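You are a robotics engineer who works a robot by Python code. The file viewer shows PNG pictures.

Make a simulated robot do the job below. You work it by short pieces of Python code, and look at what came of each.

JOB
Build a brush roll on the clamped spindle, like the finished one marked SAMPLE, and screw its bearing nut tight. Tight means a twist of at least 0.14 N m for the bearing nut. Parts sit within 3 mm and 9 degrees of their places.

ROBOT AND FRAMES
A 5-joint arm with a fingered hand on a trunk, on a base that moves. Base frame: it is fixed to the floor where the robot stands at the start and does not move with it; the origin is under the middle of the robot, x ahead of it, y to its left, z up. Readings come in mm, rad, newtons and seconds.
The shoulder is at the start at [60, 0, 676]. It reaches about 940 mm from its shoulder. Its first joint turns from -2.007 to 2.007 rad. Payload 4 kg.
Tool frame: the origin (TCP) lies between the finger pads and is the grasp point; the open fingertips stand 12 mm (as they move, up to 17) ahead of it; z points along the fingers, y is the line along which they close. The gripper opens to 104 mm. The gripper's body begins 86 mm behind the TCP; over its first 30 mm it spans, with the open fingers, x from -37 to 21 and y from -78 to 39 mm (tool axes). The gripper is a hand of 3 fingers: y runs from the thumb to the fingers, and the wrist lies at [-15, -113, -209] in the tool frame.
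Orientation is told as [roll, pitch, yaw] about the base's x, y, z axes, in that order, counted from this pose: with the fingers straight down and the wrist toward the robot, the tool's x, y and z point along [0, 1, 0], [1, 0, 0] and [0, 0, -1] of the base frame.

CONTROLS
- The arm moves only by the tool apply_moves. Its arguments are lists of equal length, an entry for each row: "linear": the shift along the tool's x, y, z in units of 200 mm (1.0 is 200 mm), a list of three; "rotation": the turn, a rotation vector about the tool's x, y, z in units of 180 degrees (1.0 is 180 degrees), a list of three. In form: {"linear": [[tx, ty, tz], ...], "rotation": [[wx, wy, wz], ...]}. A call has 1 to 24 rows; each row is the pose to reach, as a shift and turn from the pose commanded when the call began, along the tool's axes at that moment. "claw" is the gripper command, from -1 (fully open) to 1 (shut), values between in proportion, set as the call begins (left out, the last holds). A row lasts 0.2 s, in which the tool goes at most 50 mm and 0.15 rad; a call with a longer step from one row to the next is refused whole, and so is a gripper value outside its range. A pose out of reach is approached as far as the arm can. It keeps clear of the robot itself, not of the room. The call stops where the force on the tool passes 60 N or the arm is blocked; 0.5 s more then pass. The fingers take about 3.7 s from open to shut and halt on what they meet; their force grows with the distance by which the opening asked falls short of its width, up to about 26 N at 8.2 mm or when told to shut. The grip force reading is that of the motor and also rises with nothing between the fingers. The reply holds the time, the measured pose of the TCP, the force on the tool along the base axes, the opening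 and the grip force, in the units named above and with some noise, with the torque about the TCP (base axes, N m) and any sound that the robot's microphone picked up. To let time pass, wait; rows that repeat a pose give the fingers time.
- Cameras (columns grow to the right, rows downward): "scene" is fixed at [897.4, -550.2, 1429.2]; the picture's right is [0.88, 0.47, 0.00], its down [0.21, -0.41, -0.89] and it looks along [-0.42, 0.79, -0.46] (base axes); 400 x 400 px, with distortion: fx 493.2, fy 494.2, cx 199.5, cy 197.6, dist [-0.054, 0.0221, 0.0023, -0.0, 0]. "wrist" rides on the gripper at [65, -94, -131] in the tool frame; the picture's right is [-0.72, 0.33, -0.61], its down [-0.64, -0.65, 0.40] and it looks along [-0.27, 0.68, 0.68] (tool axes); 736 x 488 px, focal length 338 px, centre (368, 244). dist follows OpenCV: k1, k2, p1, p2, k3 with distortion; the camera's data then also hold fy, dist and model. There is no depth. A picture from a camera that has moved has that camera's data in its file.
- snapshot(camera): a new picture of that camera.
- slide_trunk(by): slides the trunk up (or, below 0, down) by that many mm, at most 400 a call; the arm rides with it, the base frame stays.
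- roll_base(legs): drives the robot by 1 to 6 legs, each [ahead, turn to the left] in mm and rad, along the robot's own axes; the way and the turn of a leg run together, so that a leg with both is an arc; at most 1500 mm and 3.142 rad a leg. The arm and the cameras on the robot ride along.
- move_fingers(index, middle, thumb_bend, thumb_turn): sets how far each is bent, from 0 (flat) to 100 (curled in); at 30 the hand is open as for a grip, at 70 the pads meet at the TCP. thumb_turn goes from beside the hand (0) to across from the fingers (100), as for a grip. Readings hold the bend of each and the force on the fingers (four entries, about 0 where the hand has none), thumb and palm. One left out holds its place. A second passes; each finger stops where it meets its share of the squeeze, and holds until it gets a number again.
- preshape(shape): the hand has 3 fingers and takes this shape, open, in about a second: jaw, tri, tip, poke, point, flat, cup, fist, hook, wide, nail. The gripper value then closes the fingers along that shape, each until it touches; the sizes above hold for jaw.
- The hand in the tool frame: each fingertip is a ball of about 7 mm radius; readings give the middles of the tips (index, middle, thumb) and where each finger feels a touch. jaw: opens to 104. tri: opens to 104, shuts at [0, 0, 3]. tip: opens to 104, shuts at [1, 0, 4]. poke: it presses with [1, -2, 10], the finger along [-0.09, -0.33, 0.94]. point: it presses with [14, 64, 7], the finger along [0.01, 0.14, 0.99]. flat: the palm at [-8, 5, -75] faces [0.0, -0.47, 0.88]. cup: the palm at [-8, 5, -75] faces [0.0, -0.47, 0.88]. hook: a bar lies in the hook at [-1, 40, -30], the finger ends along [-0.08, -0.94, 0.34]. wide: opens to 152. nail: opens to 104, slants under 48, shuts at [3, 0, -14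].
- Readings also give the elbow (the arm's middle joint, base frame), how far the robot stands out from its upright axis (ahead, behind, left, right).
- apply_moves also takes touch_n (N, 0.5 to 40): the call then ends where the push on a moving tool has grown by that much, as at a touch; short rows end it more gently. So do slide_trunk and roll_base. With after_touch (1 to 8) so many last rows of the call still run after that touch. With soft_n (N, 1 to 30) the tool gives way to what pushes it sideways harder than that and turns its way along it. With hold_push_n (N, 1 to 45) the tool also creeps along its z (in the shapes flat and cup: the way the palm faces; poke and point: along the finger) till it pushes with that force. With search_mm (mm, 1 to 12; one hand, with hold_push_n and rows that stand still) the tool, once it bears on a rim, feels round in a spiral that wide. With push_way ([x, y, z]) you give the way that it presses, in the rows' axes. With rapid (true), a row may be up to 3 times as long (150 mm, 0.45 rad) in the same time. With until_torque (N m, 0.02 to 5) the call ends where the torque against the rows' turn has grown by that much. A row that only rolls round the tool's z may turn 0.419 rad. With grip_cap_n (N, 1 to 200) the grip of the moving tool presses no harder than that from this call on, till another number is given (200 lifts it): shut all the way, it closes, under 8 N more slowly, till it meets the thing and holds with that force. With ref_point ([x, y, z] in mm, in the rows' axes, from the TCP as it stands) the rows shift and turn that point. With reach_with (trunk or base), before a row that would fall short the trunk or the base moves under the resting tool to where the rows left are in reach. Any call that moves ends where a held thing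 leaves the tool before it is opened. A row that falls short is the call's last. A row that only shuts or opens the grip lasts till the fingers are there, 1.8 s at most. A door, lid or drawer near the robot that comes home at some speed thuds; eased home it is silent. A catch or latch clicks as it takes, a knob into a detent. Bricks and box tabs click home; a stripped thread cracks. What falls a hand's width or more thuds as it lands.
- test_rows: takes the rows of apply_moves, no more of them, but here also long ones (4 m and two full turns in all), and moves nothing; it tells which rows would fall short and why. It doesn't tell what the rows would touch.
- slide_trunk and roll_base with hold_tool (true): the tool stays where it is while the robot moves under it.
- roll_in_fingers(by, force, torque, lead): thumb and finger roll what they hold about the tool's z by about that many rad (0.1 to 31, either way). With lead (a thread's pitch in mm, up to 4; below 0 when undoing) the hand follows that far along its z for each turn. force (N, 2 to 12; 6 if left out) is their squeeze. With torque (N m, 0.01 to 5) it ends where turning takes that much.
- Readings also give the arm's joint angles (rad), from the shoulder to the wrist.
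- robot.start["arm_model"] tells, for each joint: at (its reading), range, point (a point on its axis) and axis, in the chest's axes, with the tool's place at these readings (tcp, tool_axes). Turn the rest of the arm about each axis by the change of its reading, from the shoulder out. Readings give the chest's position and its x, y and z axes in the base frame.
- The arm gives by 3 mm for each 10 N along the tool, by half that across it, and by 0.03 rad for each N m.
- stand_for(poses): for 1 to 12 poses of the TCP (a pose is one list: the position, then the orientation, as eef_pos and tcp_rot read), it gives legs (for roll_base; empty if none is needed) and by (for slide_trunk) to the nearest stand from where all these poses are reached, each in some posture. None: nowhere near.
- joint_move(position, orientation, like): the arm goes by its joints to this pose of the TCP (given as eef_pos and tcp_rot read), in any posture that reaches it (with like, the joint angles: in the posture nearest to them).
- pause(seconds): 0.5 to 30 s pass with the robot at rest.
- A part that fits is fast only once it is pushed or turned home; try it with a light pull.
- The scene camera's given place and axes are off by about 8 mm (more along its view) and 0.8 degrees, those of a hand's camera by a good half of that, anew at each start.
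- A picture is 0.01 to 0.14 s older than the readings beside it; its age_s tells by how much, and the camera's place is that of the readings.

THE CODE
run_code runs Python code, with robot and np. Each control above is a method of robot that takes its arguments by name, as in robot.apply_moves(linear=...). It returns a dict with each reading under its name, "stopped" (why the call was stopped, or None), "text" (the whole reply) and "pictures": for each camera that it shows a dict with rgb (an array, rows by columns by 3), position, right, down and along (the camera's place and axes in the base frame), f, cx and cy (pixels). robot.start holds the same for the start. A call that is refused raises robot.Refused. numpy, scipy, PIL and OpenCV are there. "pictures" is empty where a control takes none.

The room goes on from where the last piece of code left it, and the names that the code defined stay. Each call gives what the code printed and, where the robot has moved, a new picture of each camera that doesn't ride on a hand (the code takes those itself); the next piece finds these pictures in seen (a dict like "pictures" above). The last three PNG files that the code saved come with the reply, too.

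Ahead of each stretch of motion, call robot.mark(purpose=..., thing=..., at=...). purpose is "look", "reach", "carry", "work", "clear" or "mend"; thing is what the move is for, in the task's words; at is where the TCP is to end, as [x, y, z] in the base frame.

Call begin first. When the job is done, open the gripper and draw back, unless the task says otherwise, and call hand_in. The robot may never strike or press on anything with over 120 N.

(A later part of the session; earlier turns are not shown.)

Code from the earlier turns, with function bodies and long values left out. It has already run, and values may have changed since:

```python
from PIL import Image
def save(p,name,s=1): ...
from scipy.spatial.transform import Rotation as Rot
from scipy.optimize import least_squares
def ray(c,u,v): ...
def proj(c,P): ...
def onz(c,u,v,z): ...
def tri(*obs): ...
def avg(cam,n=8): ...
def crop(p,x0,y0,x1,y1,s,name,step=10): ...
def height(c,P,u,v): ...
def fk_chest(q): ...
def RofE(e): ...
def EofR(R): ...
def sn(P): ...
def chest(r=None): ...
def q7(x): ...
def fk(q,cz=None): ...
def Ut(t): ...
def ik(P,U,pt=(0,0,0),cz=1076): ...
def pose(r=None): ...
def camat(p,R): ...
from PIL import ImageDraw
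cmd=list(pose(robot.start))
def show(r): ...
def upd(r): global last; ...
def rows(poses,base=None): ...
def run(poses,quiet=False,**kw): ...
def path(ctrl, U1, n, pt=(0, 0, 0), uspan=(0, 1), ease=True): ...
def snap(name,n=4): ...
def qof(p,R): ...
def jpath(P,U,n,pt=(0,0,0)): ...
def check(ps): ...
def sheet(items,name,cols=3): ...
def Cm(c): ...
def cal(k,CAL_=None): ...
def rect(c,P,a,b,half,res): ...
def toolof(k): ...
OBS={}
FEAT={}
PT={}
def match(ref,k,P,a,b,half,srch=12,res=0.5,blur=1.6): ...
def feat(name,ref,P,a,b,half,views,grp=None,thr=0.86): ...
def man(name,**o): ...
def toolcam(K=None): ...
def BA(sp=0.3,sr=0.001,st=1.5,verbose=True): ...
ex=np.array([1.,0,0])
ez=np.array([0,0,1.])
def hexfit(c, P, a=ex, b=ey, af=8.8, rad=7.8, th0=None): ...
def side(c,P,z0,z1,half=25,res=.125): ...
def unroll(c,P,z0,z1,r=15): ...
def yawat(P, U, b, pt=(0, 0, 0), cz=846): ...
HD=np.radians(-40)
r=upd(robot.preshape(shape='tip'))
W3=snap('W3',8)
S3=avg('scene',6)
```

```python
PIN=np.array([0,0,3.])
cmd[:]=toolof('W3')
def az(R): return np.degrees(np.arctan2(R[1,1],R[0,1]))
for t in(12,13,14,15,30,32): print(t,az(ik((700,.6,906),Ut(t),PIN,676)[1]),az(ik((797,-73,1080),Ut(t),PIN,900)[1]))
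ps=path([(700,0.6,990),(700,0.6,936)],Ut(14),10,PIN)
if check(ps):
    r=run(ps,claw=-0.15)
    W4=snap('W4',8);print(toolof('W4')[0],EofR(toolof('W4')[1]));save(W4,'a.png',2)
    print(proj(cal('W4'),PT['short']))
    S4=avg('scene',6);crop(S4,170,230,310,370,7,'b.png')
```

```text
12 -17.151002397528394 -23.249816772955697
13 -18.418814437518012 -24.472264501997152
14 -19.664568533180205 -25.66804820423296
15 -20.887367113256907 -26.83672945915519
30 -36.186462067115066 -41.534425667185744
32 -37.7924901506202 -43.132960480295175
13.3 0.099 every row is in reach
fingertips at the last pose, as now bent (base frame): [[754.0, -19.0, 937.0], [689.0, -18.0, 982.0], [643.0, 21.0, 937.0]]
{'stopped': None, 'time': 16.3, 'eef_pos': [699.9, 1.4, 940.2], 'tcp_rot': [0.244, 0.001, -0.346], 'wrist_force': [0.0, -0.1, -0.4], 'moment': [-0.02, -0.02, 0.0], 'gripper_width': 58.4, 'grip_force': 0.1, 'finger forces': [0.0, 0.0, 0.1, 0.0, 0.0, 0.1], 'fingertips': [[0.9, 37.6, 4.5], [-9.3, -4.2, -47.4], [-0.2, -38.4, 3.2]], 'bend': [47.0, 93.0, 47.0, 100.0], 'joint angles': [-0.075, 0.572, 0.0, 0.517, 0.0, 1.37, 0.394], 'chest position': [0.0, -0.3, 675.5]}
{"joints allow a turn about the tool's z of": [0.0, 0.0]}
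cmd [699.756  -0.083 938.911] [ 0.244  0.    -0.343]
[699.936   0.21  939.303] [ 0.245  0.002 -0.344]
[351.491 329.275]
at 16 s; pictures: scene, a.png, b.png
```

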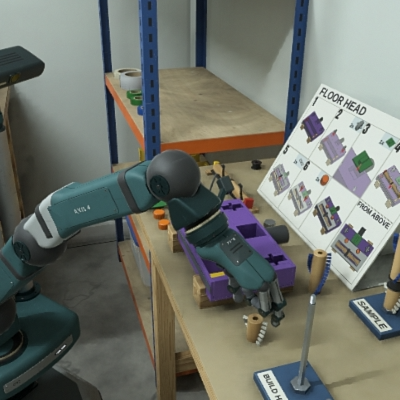

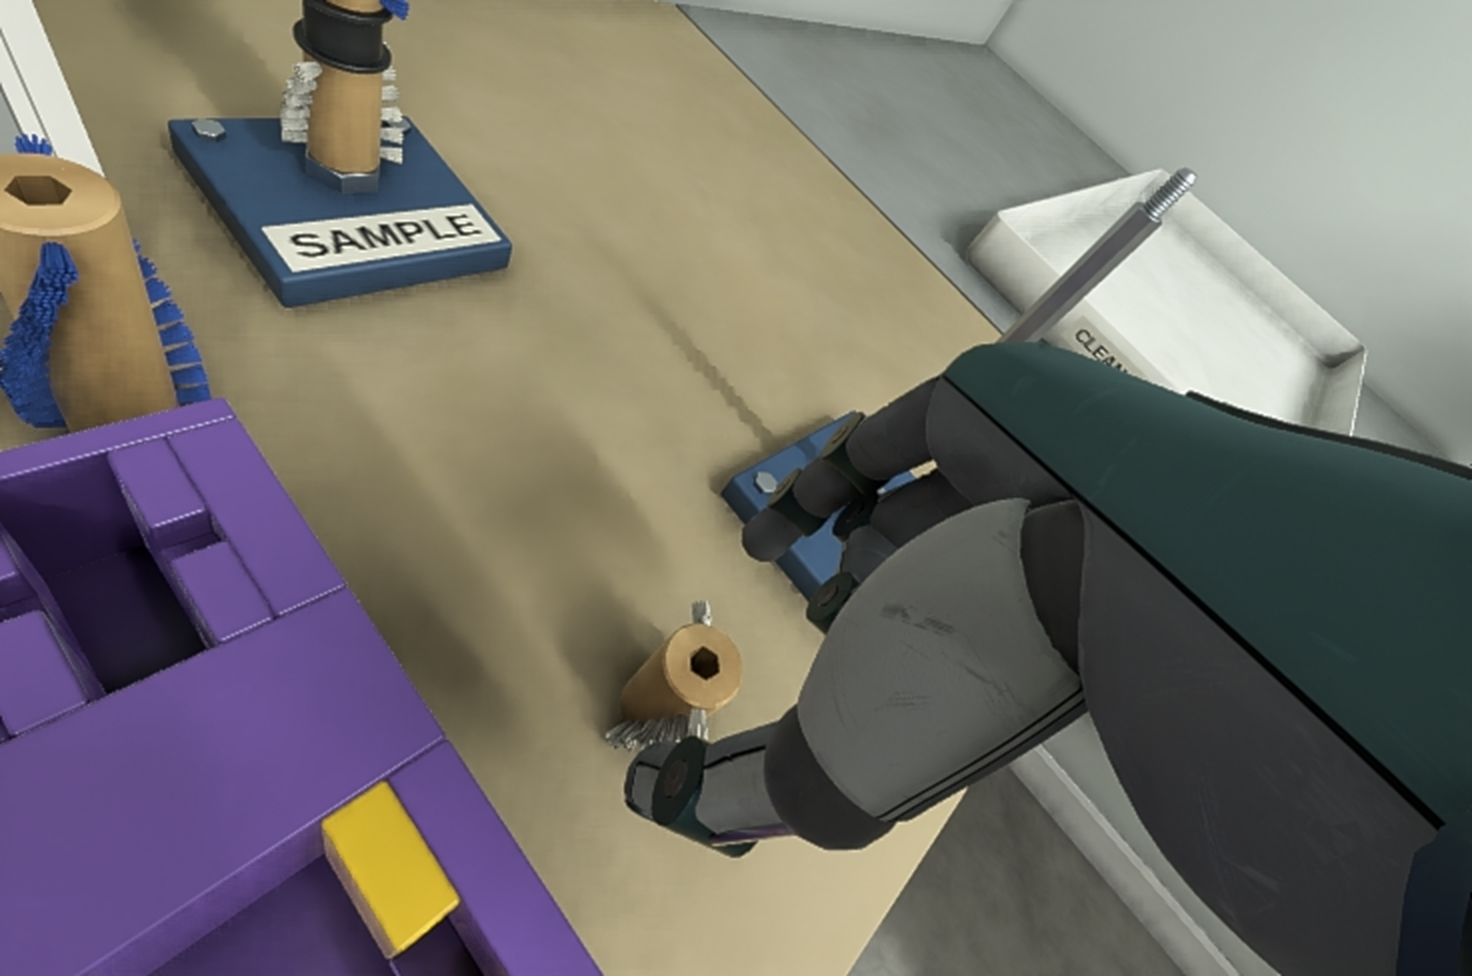

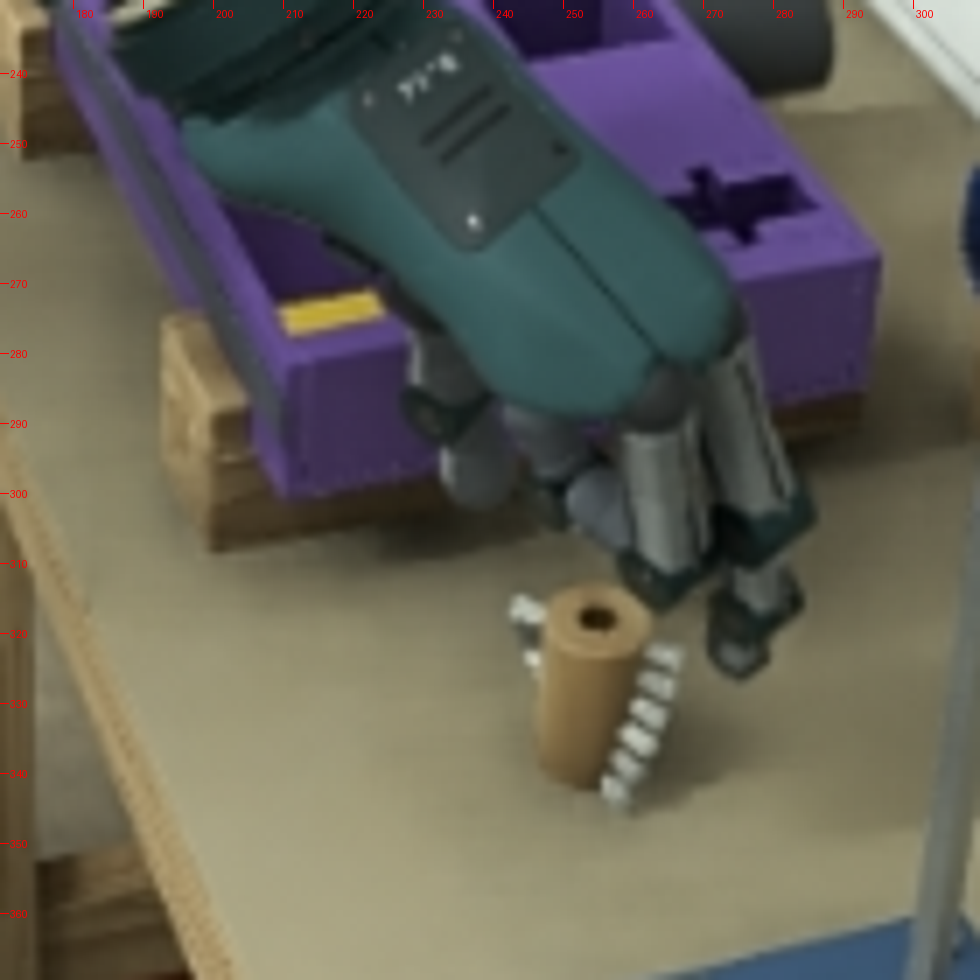

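```python
def addview(k,names=None,thr=0.9):
    o=[]
    for n,(ref,a,b,half,g) in FEAT.items():
        if names and n not in names: continue
        if len(OBS[n])<2: continue
        uv,v=match(ref,k,PT[n],a,b,half,srch=8)
        if v>thr: OBS[n][k]=uv;o.append((n,round(v,2)))
    print(k,o)
addview('W4');addview('W3')
for k in('W3','W4'):
  for n in('short','long'):
    h=hexfit(cal(k),PT[n],rad=7.8 if (k,n)!=('W4','long') else 6.3);print(k,n,h);OBS[n][k]=proj(cal(k),h[0])
print(proj(cal('W4'),PT['tip']),proj(cal('W4'),PT['shoulder']))
sheet([(W4,555,75,610,130,12,5),(W4,325,295,380,360,12,5)],'a.png')
I,a_=side(cal('W4'),PT['tip'],1000,1035,7,.25);print(a_,np.round(I.mean(0).mean(-1)).astype(int).tolist())
for th in(45.6,): print(th,[round(4.62*np.sin(np.radians(th+60*j-a_)),2) for j in range(6) if np.cos(np.radians(th+60*j-a_))>-0.5])
BA()
```

```text
W4 [('l0', 0.98), ('l1', 0.98), ('l2', 0.97)]
W3 [('b8', 0.98), ('b9', 0.98), ('b10', 0.98), ('f2', 0.98), ('l0', 0.98), ('l1', 0.98), ('l2', 0.99), ('cloth', 0.93)]
W3 short (array([700.075,  -0.006, 920.22 ]), np.float64(8.4), np.float64(8.21), 7.3)
W3 long (array([750.812, 163.38 , 961.443]), np.float64(7.6), np.float64(8.38), 6.8)
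W4 short (array([699.054,   0.319, 920.22 ]), np.float64(7.6), np.float64(8.27), 7.6)
W4 long (array([749.391, 163.405, 961.443]), np.float64(9.3), np.float64(8.62), 9.9)
[593.54   85.265] [573.768 104.487]
141.22584812971598 [193, 193, 194, 194, 194, 194, 194, 195, 197, 201, 205, 199, 176, 143, 116, 104, 106, 111, 113, 107, 95, 85, 81, 81, 83, 84, 85, 85, 85, 84, 84, 84, 84, 84, 83, 82, 81, 84, 93, 104, 111, 113, 112, 111, 109, 105, 101, 105, 126, 165, 201, 216, 216, 212, 208, 207, 208]
45.6 [np.float64(-4.6), np.float64(-2.69), np.float64(1.91), np.float64(4.6)]
cost 10.2 224 127 w [-2.039 -5.204 -1.211 -0.005 -0.001 -0.001] [0.592 0.639 1.522 0.002 0.002 0.002] s [-8.494  6.12  -6.663  0.005  0.005 -0.009] f 0.16
W0 6 0.1 [] [-0.016  0.031 -0.02  -0.     0.     0.   ]
W1 24 0.11 [] [ 0.086 -0.183  0.086 -0.    -0.    -0.001]
W2 14 0.11 [] [-0.122  0.03  -0.053 -0.     0.    -0.   ]
W3 10 0.12 [] [-0.066  0.086 -0.054  0.     0.     0.001]
W4 5 0.08 [] [ 0.121  0.039  0.044 -0.    -0.    -0.   ]
S 24 0.16 [] None
tip [ 796.126  -73.445 1051.852] [1.374 0.984 1.303]
shoulder [ 796.128  -73.445 1040.179] [1.374 0.984 1.32 ]
spb [796.127 -73.445 902.06 ] [1.374 0.985 1.689]
short [699.225   0.034 920.852] [1.156 0.697 1.419]
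long [749.905 163.175 961.82 ] [1.463 0.708 1.324]
nut [602.71  321.588 901.984] [1.714 1.085 1.853]
pul [450.565 622.627 898.266] [2.19  2.108 1.79 ]
samtop [ 878.558  152.594 1063.962] [4.08  1.346 1.684]
l0 [841.175 139.815 895.038] [1.651 0.794 1.53 ]
f0 [539.943 263.041 950.027] [1.398 0.675 1.344]
at 16 s; pictures: a.png
```

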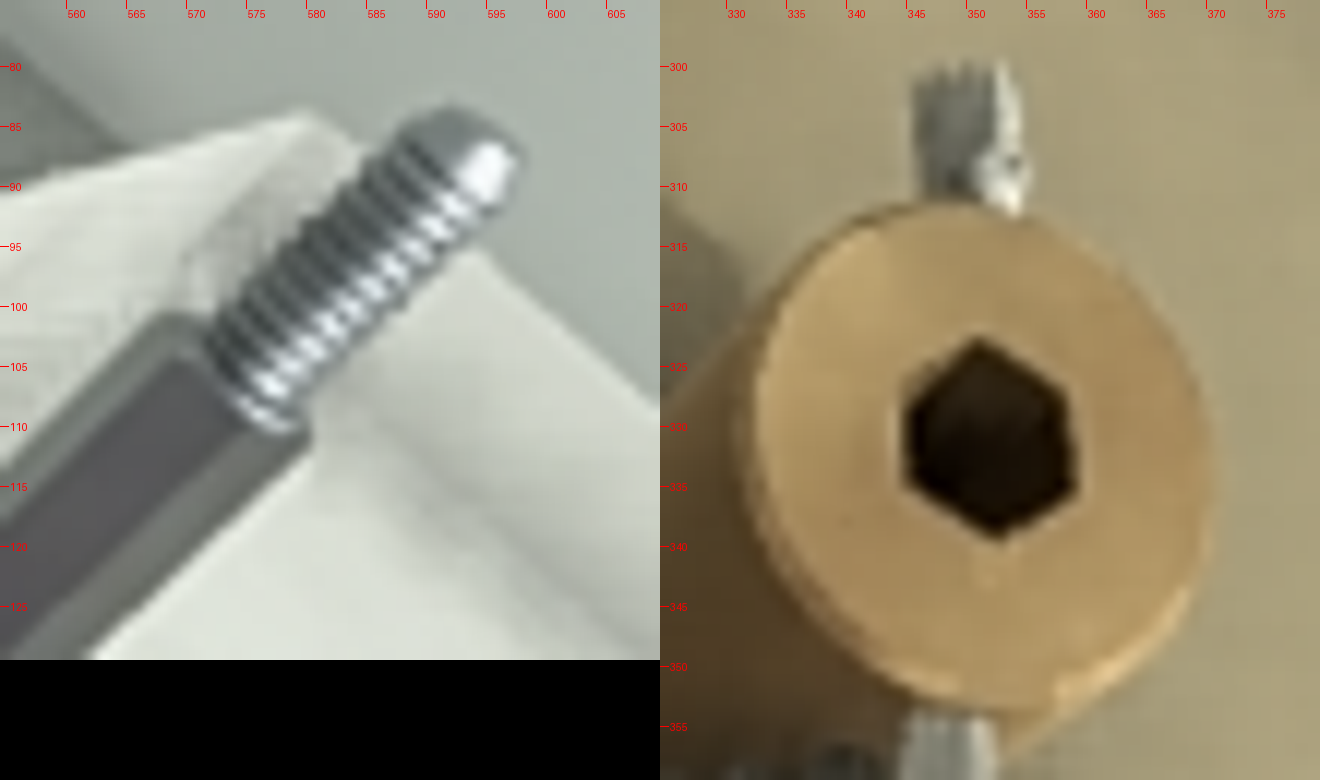

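```python
man('tip',W4=(594.8,85.8));man('shoulder',W4=(574.6,105.2));BA(verbose=False)
PIN=np.array([0.6,0,4.])
G=PT['short']-[0,0,14]
ps=path([G],Ut(14),4,PIN);r=run(ps,quiet=True);print(r['stopped'],r['wrist_force'],r['finger forces'])
r=run([tuple(cmd)]*3,claw=1,grip_cap_n=5);print(r['text'])
W5=snap('W5',6);S5=avg('scene',6)
sheet([(W5,290,250,440,400,5,10),(S5,215,280,295,360,9,10)],'a.png')
```

```text
tip [ 795.901  -73.248 1052.042] [0.1, 0.3, 0.3, 0.3]
shoulder [ 796.346  -73.486 1040.193] [0.4, 0.5, 0.1, 0.3]
cost 10.7 228 127 w [-2.007 -5.081 -1.403 -0.005 -0.001 -0.001] [0.59  0.615 1.507 0.002 0.002 0.002] s [-8.293  5.386 -6.537  0.004  0.005 -0.009] f 0.14
tip [ 795.931  -73.153 1052.272] [1.307 0.939 1.213]
shoulder [ 795.934  -73.152 1040.507] [1.307 0.939 1.224]
spb [795.932 -73.153 902.264] [1.307 0.94  1.641]
short [699.011   0.214 921.107] [1.132 0.669 1.382]
long [749.68  163.301 961.98 ] [1.437 0.688 1.301]
nut [602.424 321.598 902.146] [1.689 1.081 1.842]
pul [450.2   622.534 898.31 ] [2.156 2.109 1.789]
samtop [ 878.241  152.808 1064.183] [4.06  1.327 1.663]
l0 [840.914 139.984 895.288] [1.603 0.77  1.485]
f0 [539.663 263.017 950.23 ] [1.369 0.669 1.318]
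None [-0.3, -0.4, 0.5] [0.1, 0.1, 0.0, 0.0, 0.1, 0.0]
{'stopped': None, 'time': 19.8, 'eef_pos': [698.0, -0.7, 911.2], 'tcp_rot': [0.244, 0.001, -0.346], 'wrist_force': [-0.2, -0.4, -0.7], 'moment': [-0.03, -0.01, 0.0], 'gripper_width': 29.2, 'grip_force': 4.8, 'finger forces': [4.4, 0.0, 0.0, 0.0, 4.5, 0.1], 'fingertips': [[0.6, 20.5, 3.8], [-8.8, -3.0, -55.6], [0.0, -25.7, 2.9]], 'bend': [59.0, 98.0, 57.0, 100.0], 'joint angles': [-0.073, 0.464, 0.0, 0.785, 0.0, 1.21, 0.393], 'chest position': [0.0, -0.3, 675.5]}
{'mean force': [-0.1, 0.06, 0.05], 'touch': [[-0.4, 15.9, 4.5], None, [1.4, -18.7, 2.7]], "joints allow a turn about the tool's z of": [0.0, 0.0]}
cmd [698.487  -1.244 910.843] [ 0.244  0.    -0.345]
time: 19.8
eef_pos: [698.0, -0.7, 911.2]
tcp_rot: [0.244, 0.001, -0.346]
wrist_force: [-0.2, -0.4, -0.7]
mean force: [-0.1, 0.06, 0.05]
moment: [-0.03, -0.01, 0.0]
gripper_width: 29.2
grip_force: 4.8
shape: tip
bend: [59.0, 98.0, 57.0, 100.0]
finger forces: [4.4, 0.0, 0.0, 0.0, 4.5, 0.1]
fingertips: [[0.6, 20.5, 3.8], [-8.8, -3.0, -55.6], [0.0, -25.7, 2.9]]
touch: [[-0.4, 15.9, 4.5], -, [1.4, -18.7, 2.7]]
joint angles: [-0.073, 0.464, 0.0, 0.785, 0.0, 1.21, 0.393]
elbow: [247.2, -14.6, 963.7]
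joints allow a turn about the tool's z of: [0.0, 0.0]
trunk travel left (down, up): [-189.0, 801.0]
robot x, y, heading: [1.6, -1.8, -0.104]
stands out: [740.0, 286.0, 326.0, 326.0]
chest position: [0.0, -0.3, 675.5]
chest axes: [[0.9943, -0.1063, 0.0], [0.1063, 0.9943, -0.0001], [0.0, 0.0001, 1.0]]
at 20 s; pictures: scene, a.png
```

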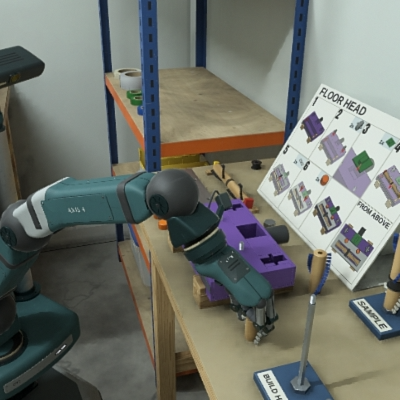

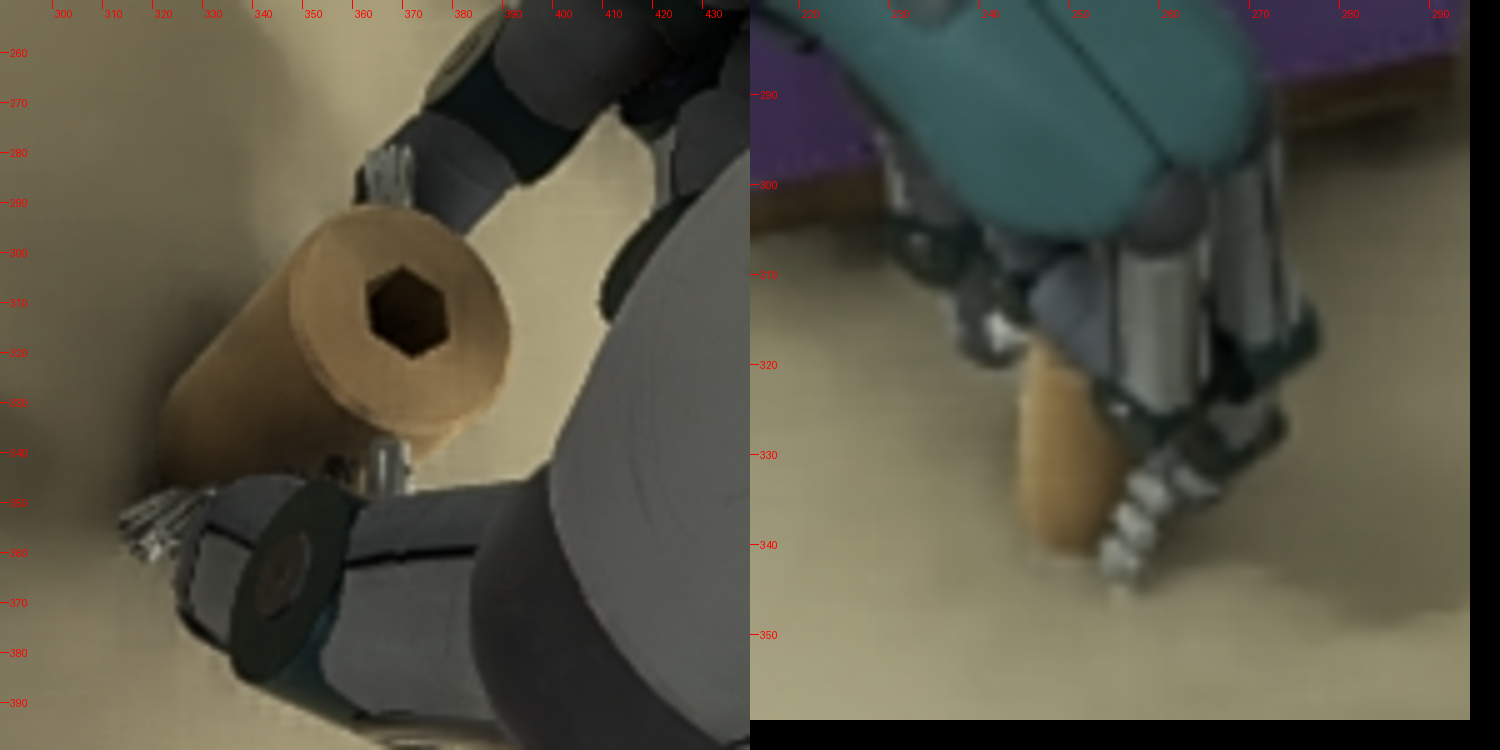

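```python
from scipy.ndimage import map_coordinates
def axis_of(x): a=np.array([x[3],x[4],1.]);return a/np.linalg.norm(a)
def cylpts(c,x,r,H):
    T=np.array(x[:3]);u=axis_of(x);v=c['position']-T;v=v-(v@u)*u;D=np.linalg.norm(v);v/=D;w_=np.cross(u,v);al=np.arccos(r/D)
    P=[];Tn=[];O=[];K=[]
    for a in np.linspace(0,2*np.pi,36,endpoint=False):
        e=np.cos(a)*v+np.sin(a)*w_;P.append(T+(r-.25)*e-.25*u);Tn.append(np.cross(u,e));O.append(e);K.append(0)
    for sg in(-1,1):
        e=np.cos(al)*v+sg*np.sin(al)*w_
        for h in np.arange(2,H-1,2.): P.append(T+r*e-h*u);Tn.append(u);O.append(e);K.append(1)
    for a in np.linspace(-al,al,17)[1:-1]:
        e=np.cos(a)*v+np.sin(a)*w_;P.append(T+(r-.25)*e-(H-.25)*u);Tn.append(np.cross(u,e));O.append(e);K.append(2)
    P=np.array(P);uv=proj(c,P);t=proj(c,P+.1*np.array(Tn))-uv;n=np.stack([t[:,1],-t[:,0]],1);n/=np.linalg.norm(n,axis=1)[:,None]
    n*=np.sign(((proj(c,P+.1*np.array(O))-uv)*n).sum(1))[:,None];return uv,n,np.array(K)
def samp(c,uv): return np.stack([map_coordinates(np.asarray(c['rgb'],float)[...,j],[uv[...,1],uv[...,0]],order=1,mode='nearest') for j in range(3)],-1)
iswood=lambda q:(q[...,0]>1.15*q[...,1])&(q[...,1]>1.15*q[...,2])
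def cylfit(cs,x0,r,H,name='a.png',test=iswood,prior=(3,3,3,.1,.1),wins=(4,3,2,2)):
    x=np.array(x0,float)
    for win in wins:
        D=[]
        for c in cs:
            uv,n,K=cylpts(c,x,r,H);w_=win*(0.6 if 'dist' in c else 1);s=np.arange(-w_,w_+.01,.1);L=uv[:,None]+s[None,:,None]*n[:,None]
            g=np.linalg.norm(samp(c,L+.7*n[:,None])-samp(c,L-.7*n[:,None]),axis=-1);i=g.argmax(1);e=L[np.arange(len(i)),i]
            ok=(i>0)&(i<len(s)-1)&(g.max(1)>7)&test(samp(c,e-1.6*n));D.append((e,n,ok))
        f=lambda y:np.concatenate([((cylpts(c,y,r,H)[0]-e)*n).sum(1)[ok]/.3 for c,(e,n,ok) in zip(cs,D)]+[(y-x0)/np.array(prior)])
        s_=least_squares(f,x,loss='cauchy',x_scale=[1,1,1,.03,.03]);x=s_.x
    ims=[]
    for c,(e,n,ok) in zip(cs,D):
        uv=cylpts(c,x,r,H)[0];m=(uv.min(0)+uv.max(0))/2;h=int((uv.max(0)-uv.min(0)).max()/2*1.5);sc_=max(1,350//h);x0_,y0_=int(m[0])-h,int(m[1])-h
        im=crop(c,x0_,y0_,x0_+2*h,y0_+2*h,sc_,'/tmp/t.bmp');d=ImageDraw.Draw(im)
        for q,o in zip(uv,ok):
            X,Y=(q-[x0_,y0_]+.5)*sc_;d.ellipse([X-1.5,Y-1.5,X+1.5,Y+1.5],fill='lime' if o else 'red')
        ims.append(im)
    im=Image.new('RGB',(700*len(ims),700))
    for i,q in enumerate(ims): im.paste(q,(700*i,0))
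    im.save(name);sd=np.sqrt(np.diag(np.linalg.pinv(s_.jac.T@s_.jac)))
    print('top',x[:3],'lean deg',np.degrees(x[3:]),'sd',sd[:3],np.degrees(sd[3:]));return x
for rr in(11.5,12,12.5): x=cylfit([cal('W4'),cal('W2'),cal('S')],np.r_[PT['short'],0,0],rr,40,'b.png')
x=cylfit([cal('W4'),cal('W2'),cal('S')],np.r_[PT['short'],0,0],12,40,'b.png')
h=hexfit(cal('W5'),onz(cal('W5'),371,312,PT['short'][2]));print(h)
x=cylfit([cal('W5'),cal(S5)],np.r_[h[0],0,0],12,40)
p,R=toolof('W5');print(p,R.T@(x[:3]-p),R.T@(x[:3]-14*axis_of(x)-p))
```

```text
top [698.954  -0.062 920.449] lean deg [-1.856 -1.165] sd [0.138 0.084 0.196] [0.478 0.195]
top [698.662  -0.219 920.636] lean deg [-1.21  -0.783] sd [0.118 0.085 0.184] [0.363 0.216]
top [698.963   0.371 920.652] lean deg [ 2.695 -0.494] sd [0.11  0.095 0.187] [0.37  0.282]
top [698.662  -0.219 920.636] lean deg [-1.21  -0.783] sd [0.118 0.085 0.184] [0.363 0.216]
(array([696.227,   1.938, 921.107]), np.float64(7.3), np.float64(8.31), 6.5)
top [695.988   2.233 920.758] lean deg [0.315 0.139] sd [0.142 0.117 0.237] [0.312 0.225]
[698.85   -0.181 910.178] [ 3.82  -3.514 -9.951] [ 0.372 -3.574  3.618]
at 20 s; pictures: a.png
```

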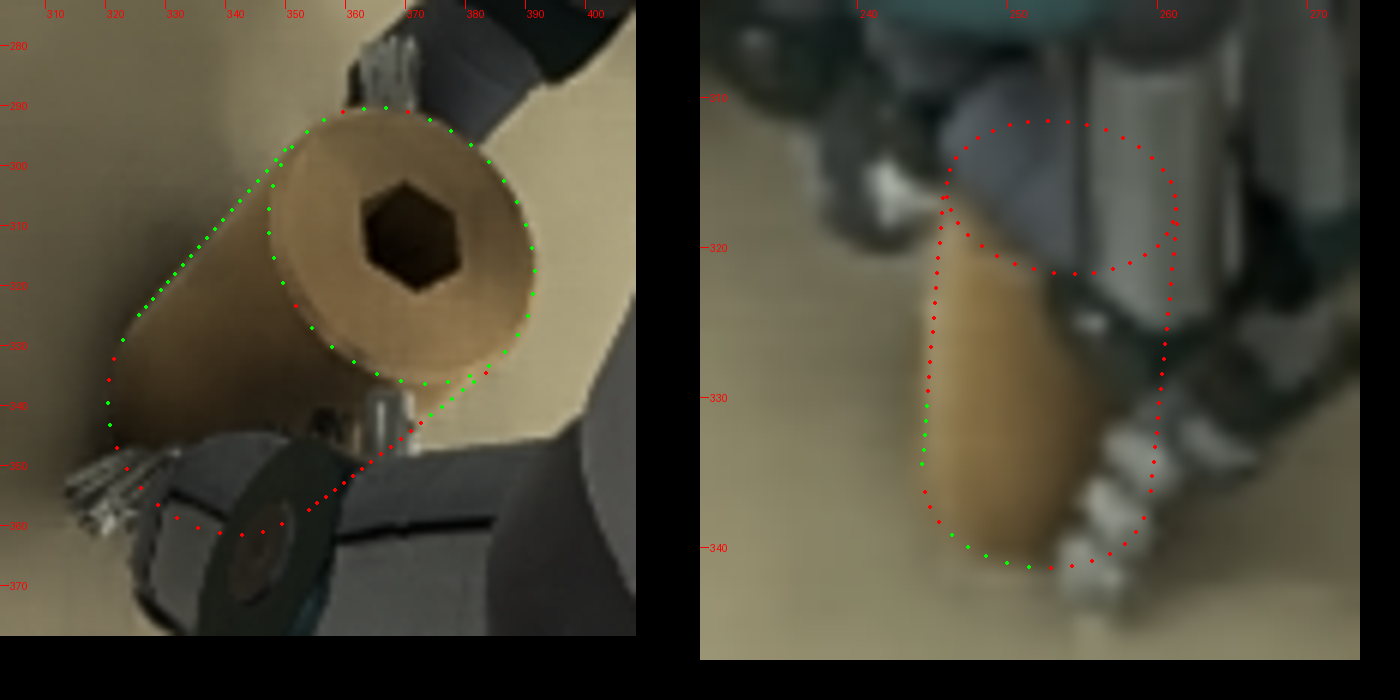

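```python
PIN=np.array([0.4,-3.5,3.6]);G=cmd[0]+cmd[1]@PIN
ps=[tuple(cmd)]*3+path([G],Ut(30.5),8,PIN)
if check(ps):
    robot.mark(purpose='work',thing='turn the short roll piece to match the hex spindle',at=ps[-1][0].round().tolist())
    r=run(ps,hold_push_n=5,push_way=(-Ut(18)).tolist())
    W6=snap('W6',6);S6=avg('scene',6);p,R=toolof('W6');print(p,EofR(R),ps[-1][0],EofR(ps[-1][1]))
    h=hexfit(cal('W6'),x[:3]);print(h)
    x=cylfit([cal('W6'),cal(S6)],np.r_[h[0],0,0],12,40)
    sheet([(W6,290,250,440,400,5,10),(S6,215,280,295,360,9,10)],'b.png')
```

```text
0.4 0.072 every row is in reach
fingertips at the last pose, as now bent (base frame): [[714.0, -13.0, 907.0], [673.0, -29.0, 953.0], [677.0, 14.0, 908.0]]
{'stopped': None, 'time': 22.3, 'eef_pos': [696.5, -0.5, 906.2], 'tcp_rot': [0.531, -0.002, -0.639], 'wrist_force': [-0.1, -1.3, 3.6], 'moment': [-0.01, -0.02, 0.04], 'gripper_width': 29.1, 'grip_force': 4.8, 'finger forces': [5.0, 0.0, 0.0, 0.0, 4.5, 0.0], 'fingertips': [[1.1, 19.8, 4.1], [-9.0, -3.5, -57.0], [0.0, -25.7, 2.9]], 'bend': [59.0, 99.0, 57.0, 100.0], 'joint angles': [-0.058, 0.281, 0.0, 1.15, 0.0, 0.899, 0.771], 'chest position': [-0.1, -0.4, 675.6]}
{'touch': [[-0.2, 15.7, 4.1], None, [1.5, -19.2, 3.4]], "joints allow a turn about the tool's z of": [0.0, 0.0]}
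cmd [696.5  -0.5 906.2] [ 0.531 -0.002 -0.639]
[697.747  -1.893 906.97 ] [ 0.531 -0.005 -0.639] [697.121  -2.711 910.345] [ 0.532  0.    -0.642]
(array([696.943,   0.873, 920.758]), np.float64(48.1), np.float64(8.49), 3.6)
top [696.65    1.26  920.667] lean deg [-3.314  1.185] sd [0.194 0.115 0.337] [0.459 0.285]
at 22 s; pictures: scene, a.png, b.png
```

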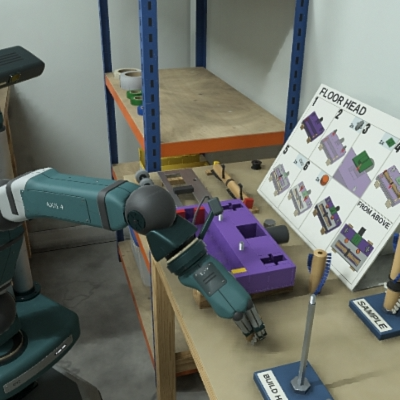

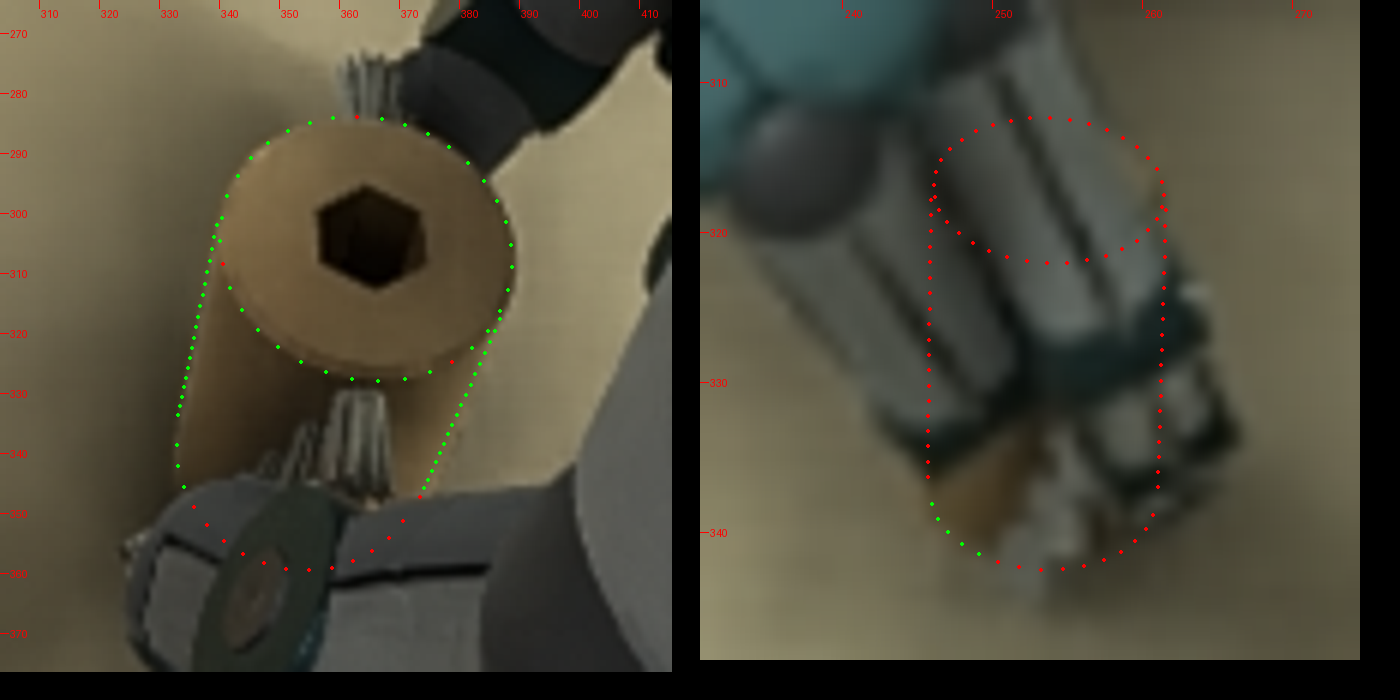

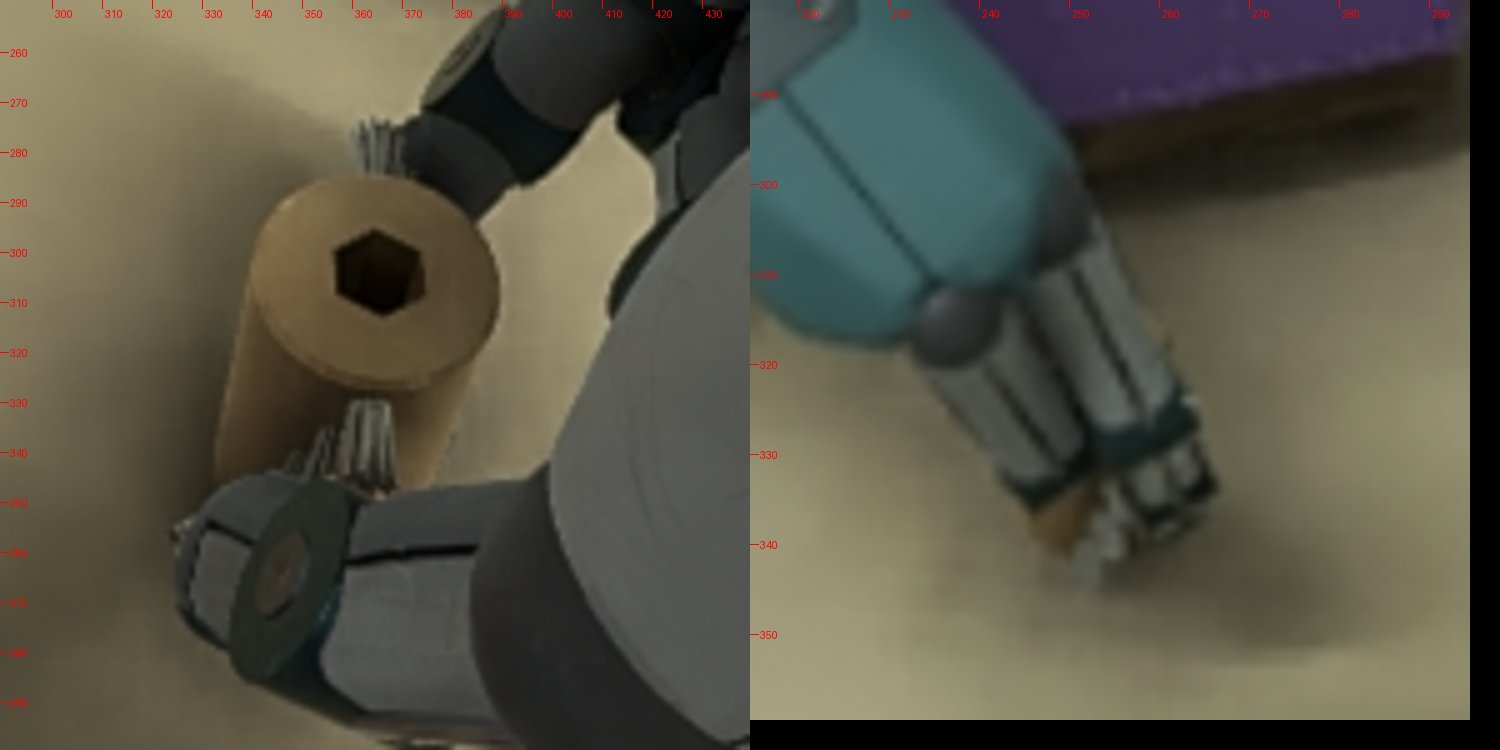

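```python
xv=cylfit([cal('W6'),cal(S6)],np.r_[h[0],0,0],11.8,40,'a.png',prior=(.01,.01,.01,1e-4,1e-4))
xv=cylfit([cal('W4'),cal('S')],np.r_[PT['short'],0,0],11.8,40,'b.png',prior=(.01,.01,.01,1e-4,1e-4))
for rr in(11.6,11.8,12): cylfit([cal('W6'),cal(S6)],np.r_[h[0],0,0],rr,40,'/tmp/t.bmp')
c=cal('W6')
d=onz(c,364,274,917.5)-onz(c,363.5,344,917.5);print(np.degrees(np.arctan2(d[1],d[0])),np.linalg.norm(d))
c=cal('W5')
d=onz(c,367.3,279,917.5)-onz(c,367.3,347,917.5);print(np.degrees(np.arctan2(d[1],d[0])),np.linalg.norm(d))
c=cal('W4')
d=onz(c,350,300.5,917.5)-onz(c,348.5,357,917.5);print(np.degrees(np.arctan2(d[1],d[0])),np.linalg.norm(d))
```

```text
top [696.949   0.881 920.759] lean deg [-0.    -0.001] sd [0.015 0.027 0.01 ] [0.006 0.006]
top [699.01    0.215 921.105] lean deg [-0.    -0.001] sd [0.01 0.01 0.01] [0.006 0.006]
top [694.146   2.756 925.049] lean deg [-3.696  1.355] sd [0.219 0.138 0.395] [0.48  0.293]
top [695.603   1.902 922.508] lean deg [-3.649  1.366] sd [0.217 0.137 0.389] [0.462 0.283]
top [696.65    1.26  920.667] lean deg [-3.314  1.185] sd [0.194 0.115 0.337] [0.459 0.285]
-17.12607979414982 39.33279137585337
1.3821981675068504 36.13525419482374
2.014387938757095 33.25529133861069
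at 22 s; pictures: a.png, b.png
```

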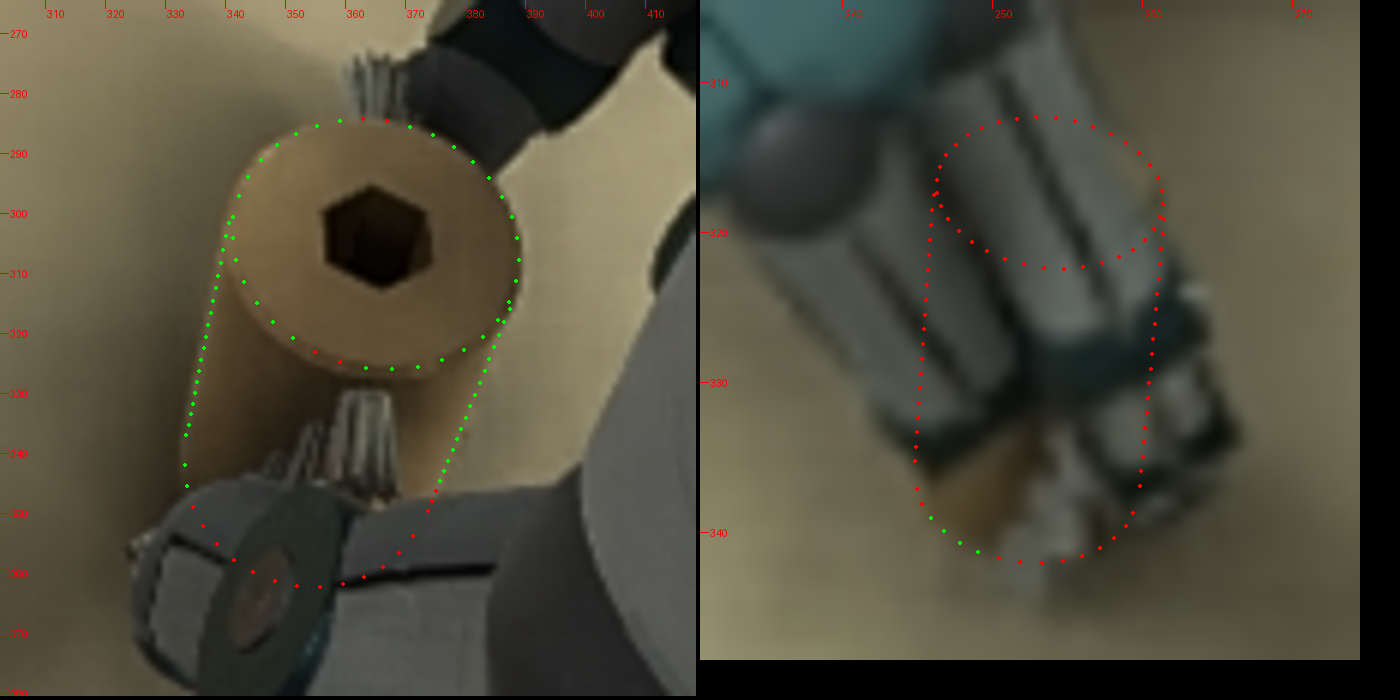

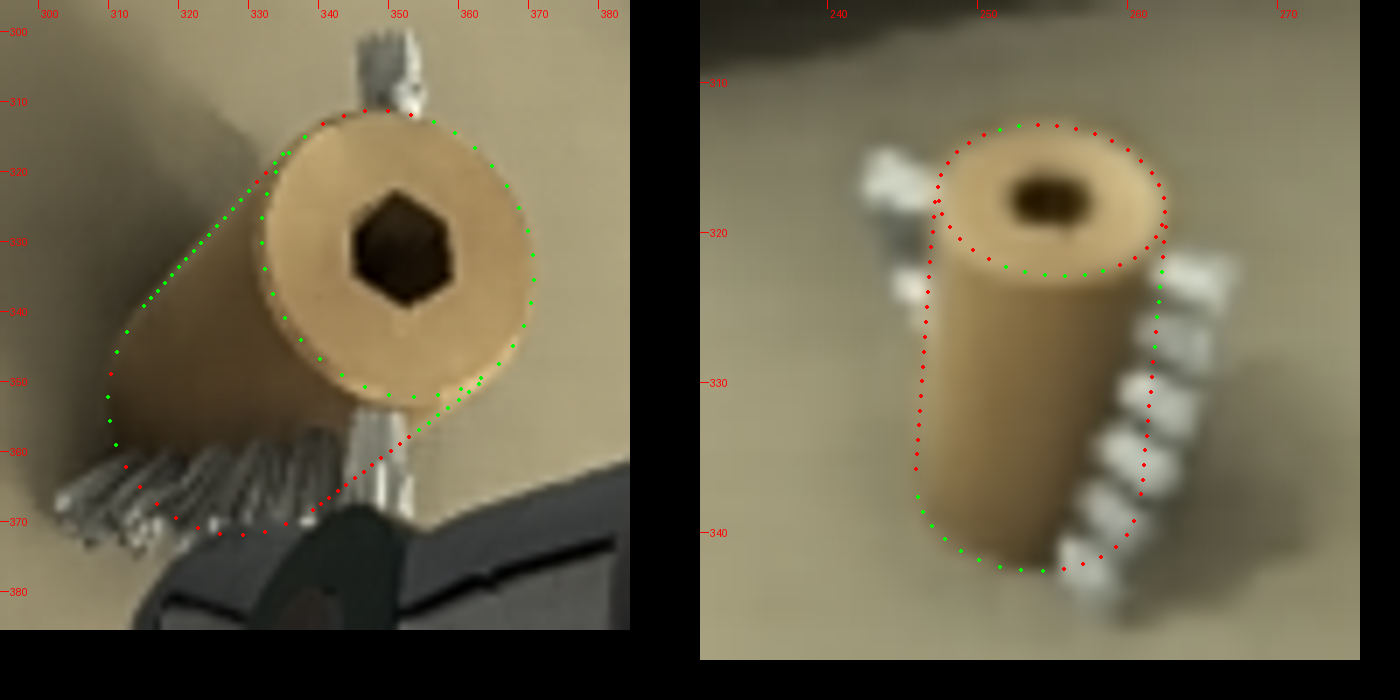

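```python
cmd[:]=[np.array([697.4,-2.4,906.0]),ps[-1][1]]
G=cmd[0]+cmd[1]@PIN
r=run(path([G],Ut(28.3),2,PIN),quiet=True);print(r['wrist_force'])
r=run([tuple(cmd)],claw=1,grip_cap_n=15)
W7=snap('W7',6);S7=avg('scene',6);p,R=toolof('W7');print(p,EofR(R))
h=hexfit(cal('W7'),np.r_[h[0][:2],921.]);print(h)
xv=cylfit([cal('W7'),cal(S7)],np.r_[h[0],0,0],11.9,40,'a.png',prior=(.01,.01,.01,1e-4,1e-4))
print(az(R),az(ik((796,-73,1080),R.T@ez,PIN,880)[1]))
```

```text
[-0.4, -0.6, 3.6]
{'stopped': None, 'time': 23.6, 'eef_pos': [696.9, -0.4, 906.3], 'tcp_rot': [0.497, -0.003, -0.61], 'wrist_force': [-0.6, 0.4, 2.4], 'moment': [-0.02, -0.02, 0.01], 'gripper_width': 27.6, 'grip_force': 14.6, 'finger forces': [14.3, 0.1, 0.1, 0.0, 13.9, 0.1], 'fingertips': [[0.2, 18.9, 4.3], [-9.0, -1.9, -57.8], [0.7, -24.7, 3.2]], 'bend': [60.0, 100.0, 58.0, 100.0], 'joint angles': [-0.059, 0.298, 0.0, 1.114, 0.0, 0.934, 0.731], 'chest position': [-0.1, -0.3, 675.5]}
{'mean force': [0.06, 0.31, 2.55], 'touch': [[-2.0, 14.5, 3.8], None, [0.9, -19.9, 3.1]], "joints allow a turn about the tool's z of": [0.0, 0.0]}
cmd [697.591  -2.255 906.081] [ 0.494  0.    -0.609]
[698.755  -1.583 906.001] [ 0.5   -0.006 -0.611]
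(array([696.92 ,   1.446, 921.   ]), np.float64(47.4), np.float64(8.35), 3.9)
top [696.92    1.728 921.   ] lean deg [-0. -0.] sd [0.01  0.046 0.01 ] [0.006 0.006]
-34.991422879197096 -40.39298834724506
at 24 s; pictures: scene, a.png
```

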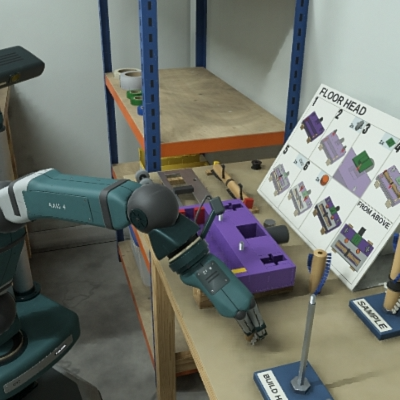

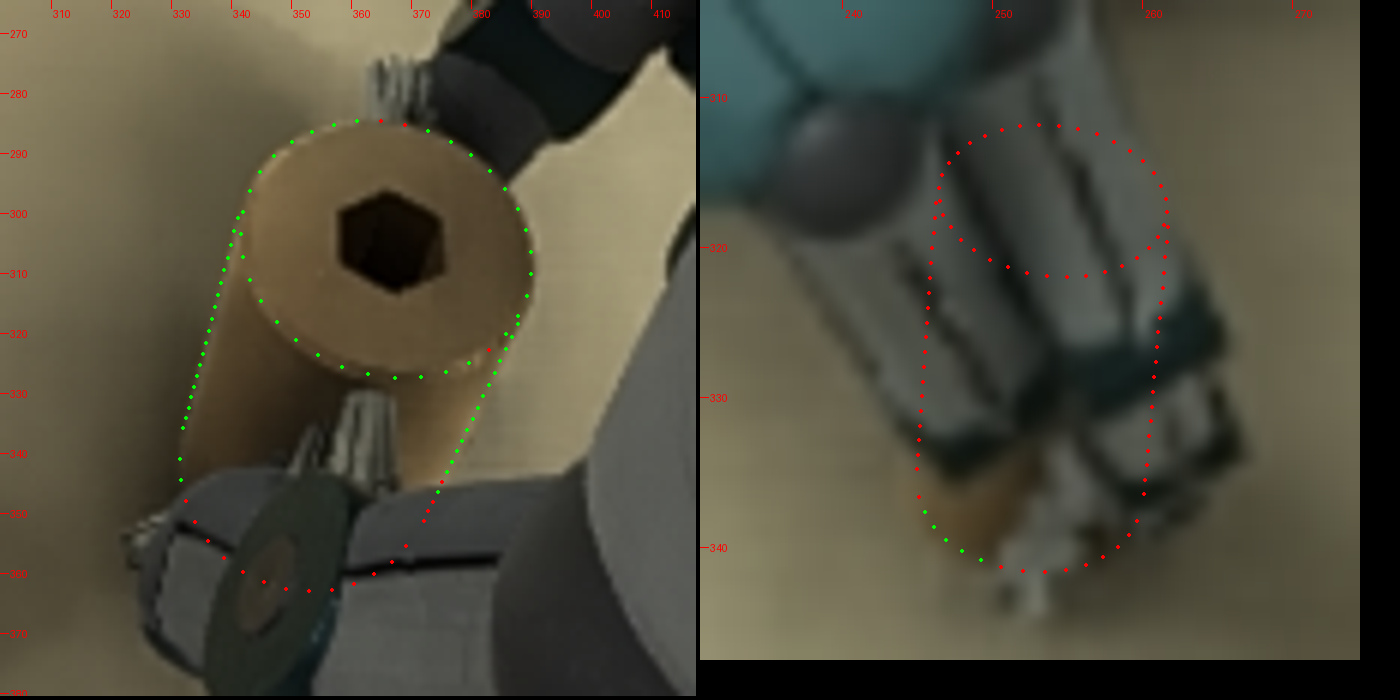

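```python
p,R=toolof('W7')
PART=dict(top=R.T@(h[0]-p),U=R.T@ez,c=R.T@np.array([np.cos(np.radians(h[1])),np.sin(np.radians(h[1])),0]),H=40.)
bot=PART['top']-40*PART['U'];print(PART,bot)
SP=PT['tip'].copy()
for cz in(880,900,915): print(cz,ik(SP+[0,0,8],PART['U'],bot,cz)[2:])
robot.mark(purpose='carry',thing='short roll piece with white bristles',at=[798,-76,927])
r=upd(robot.slide_trunk(by=230));show(r)
W8=snap('W8',6);S8=avg('scene',6);p,R=toolof('W8');print(p,EofR(R))
def inhand(k,rad=7.8):
    p,R=toolof(k);u=R@PART['U'];a=ex-(ex@u)*u;a/=np.linalg.norm(a);b=np.cross(u,a)
    h=hexfit(cal(k),p+R@PART['top'],a,b,rad=rad);cc=R@PART['c']
    print('hex',h,'in tool',R.T@(h[0]-p),'expected yaw',np.degrees(np.arctan2(cc[1],cc[0]))%60,'u',u);return h,u
h,u=inhand('W8')
xv=cylfit([cal('W8'),cal(S8)],np.r_[h[0],u[:2]],11.9,40,'a.png',prior=(.01,.01,.01,1e-4,1e-4));save(W8,'b.png',2)
```

```text
{'top': array([  8.45 ,  -3.153, -12.498]), 'U': array([ 0.479,  0.006, -0.878]), 'c': array([0.87 , 0.132, 0.476]), 'H': 40.0} [-10.714  -3.388  22.612]
880 (array([0.035, 0.816, 0.   , 0.345, 0.   , 1.182, 0.732]), np.float64(7.415002680668776e-06))
900 (array([0.035, 0.715, 0.   , 0.59 , 0.   , 1.038, 0.732]), np.float64(7.415002614012578e-06))
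915 (array([0.035, 0.68 , 0.   , 0.695, 0.   , 0.968, 0.732]), np.float64(7.415002813849079e-06))
{'stopped': 'the held thing left the tool; the commanded pose is now the measured one', 'time': 26.3, 'eef_pos': [697.0, -1.4, 1070.0], 'tcp_rot': [0.497, -0.003, -0.61], 'wrist_force': [0.0, 0.4, -0.3], 'moment': [0.04, 0.01, -0.03], 'gripper_width': 11.9, 'grip_force': 14.7, 'finger forces': [0.1, 0.0, 0.1, 0.0, 0.0, 0.0], 'fingertips': [[2.0, 2.9, 0.1], [-9.0, -1.9, -57.8], [-0.1, -6.6, 0.5]], 'bend': [72.0, 100.0, 66.0, 100.0], 'joint angles': [-0.059, 0.307, 0.0, 1.084, 0.0, 0.956, 0.731], 'chest position': [-0.0, -0.2, 834.0]}
{'heard': 'thud'}
[ 697.354   -1.723 1067.528] [ 0.497 -0.004 -0.609]
hex (array([ 790.418,  190.422, 1082.087]), np.float64(4.0), np.float64(380.38), 9.3) in tool [192.317 -33.498  87.662] expected yaw 47.503496837069086 u [0.003 0.001 1.   ]
top [ 790.418  190.422 1082.087] lean deg [0.147 0.06 ] sd [0.01 0.01 0.01] [0.006 0.006]
at 27 s; pictures: scene, a.png, b.png
```

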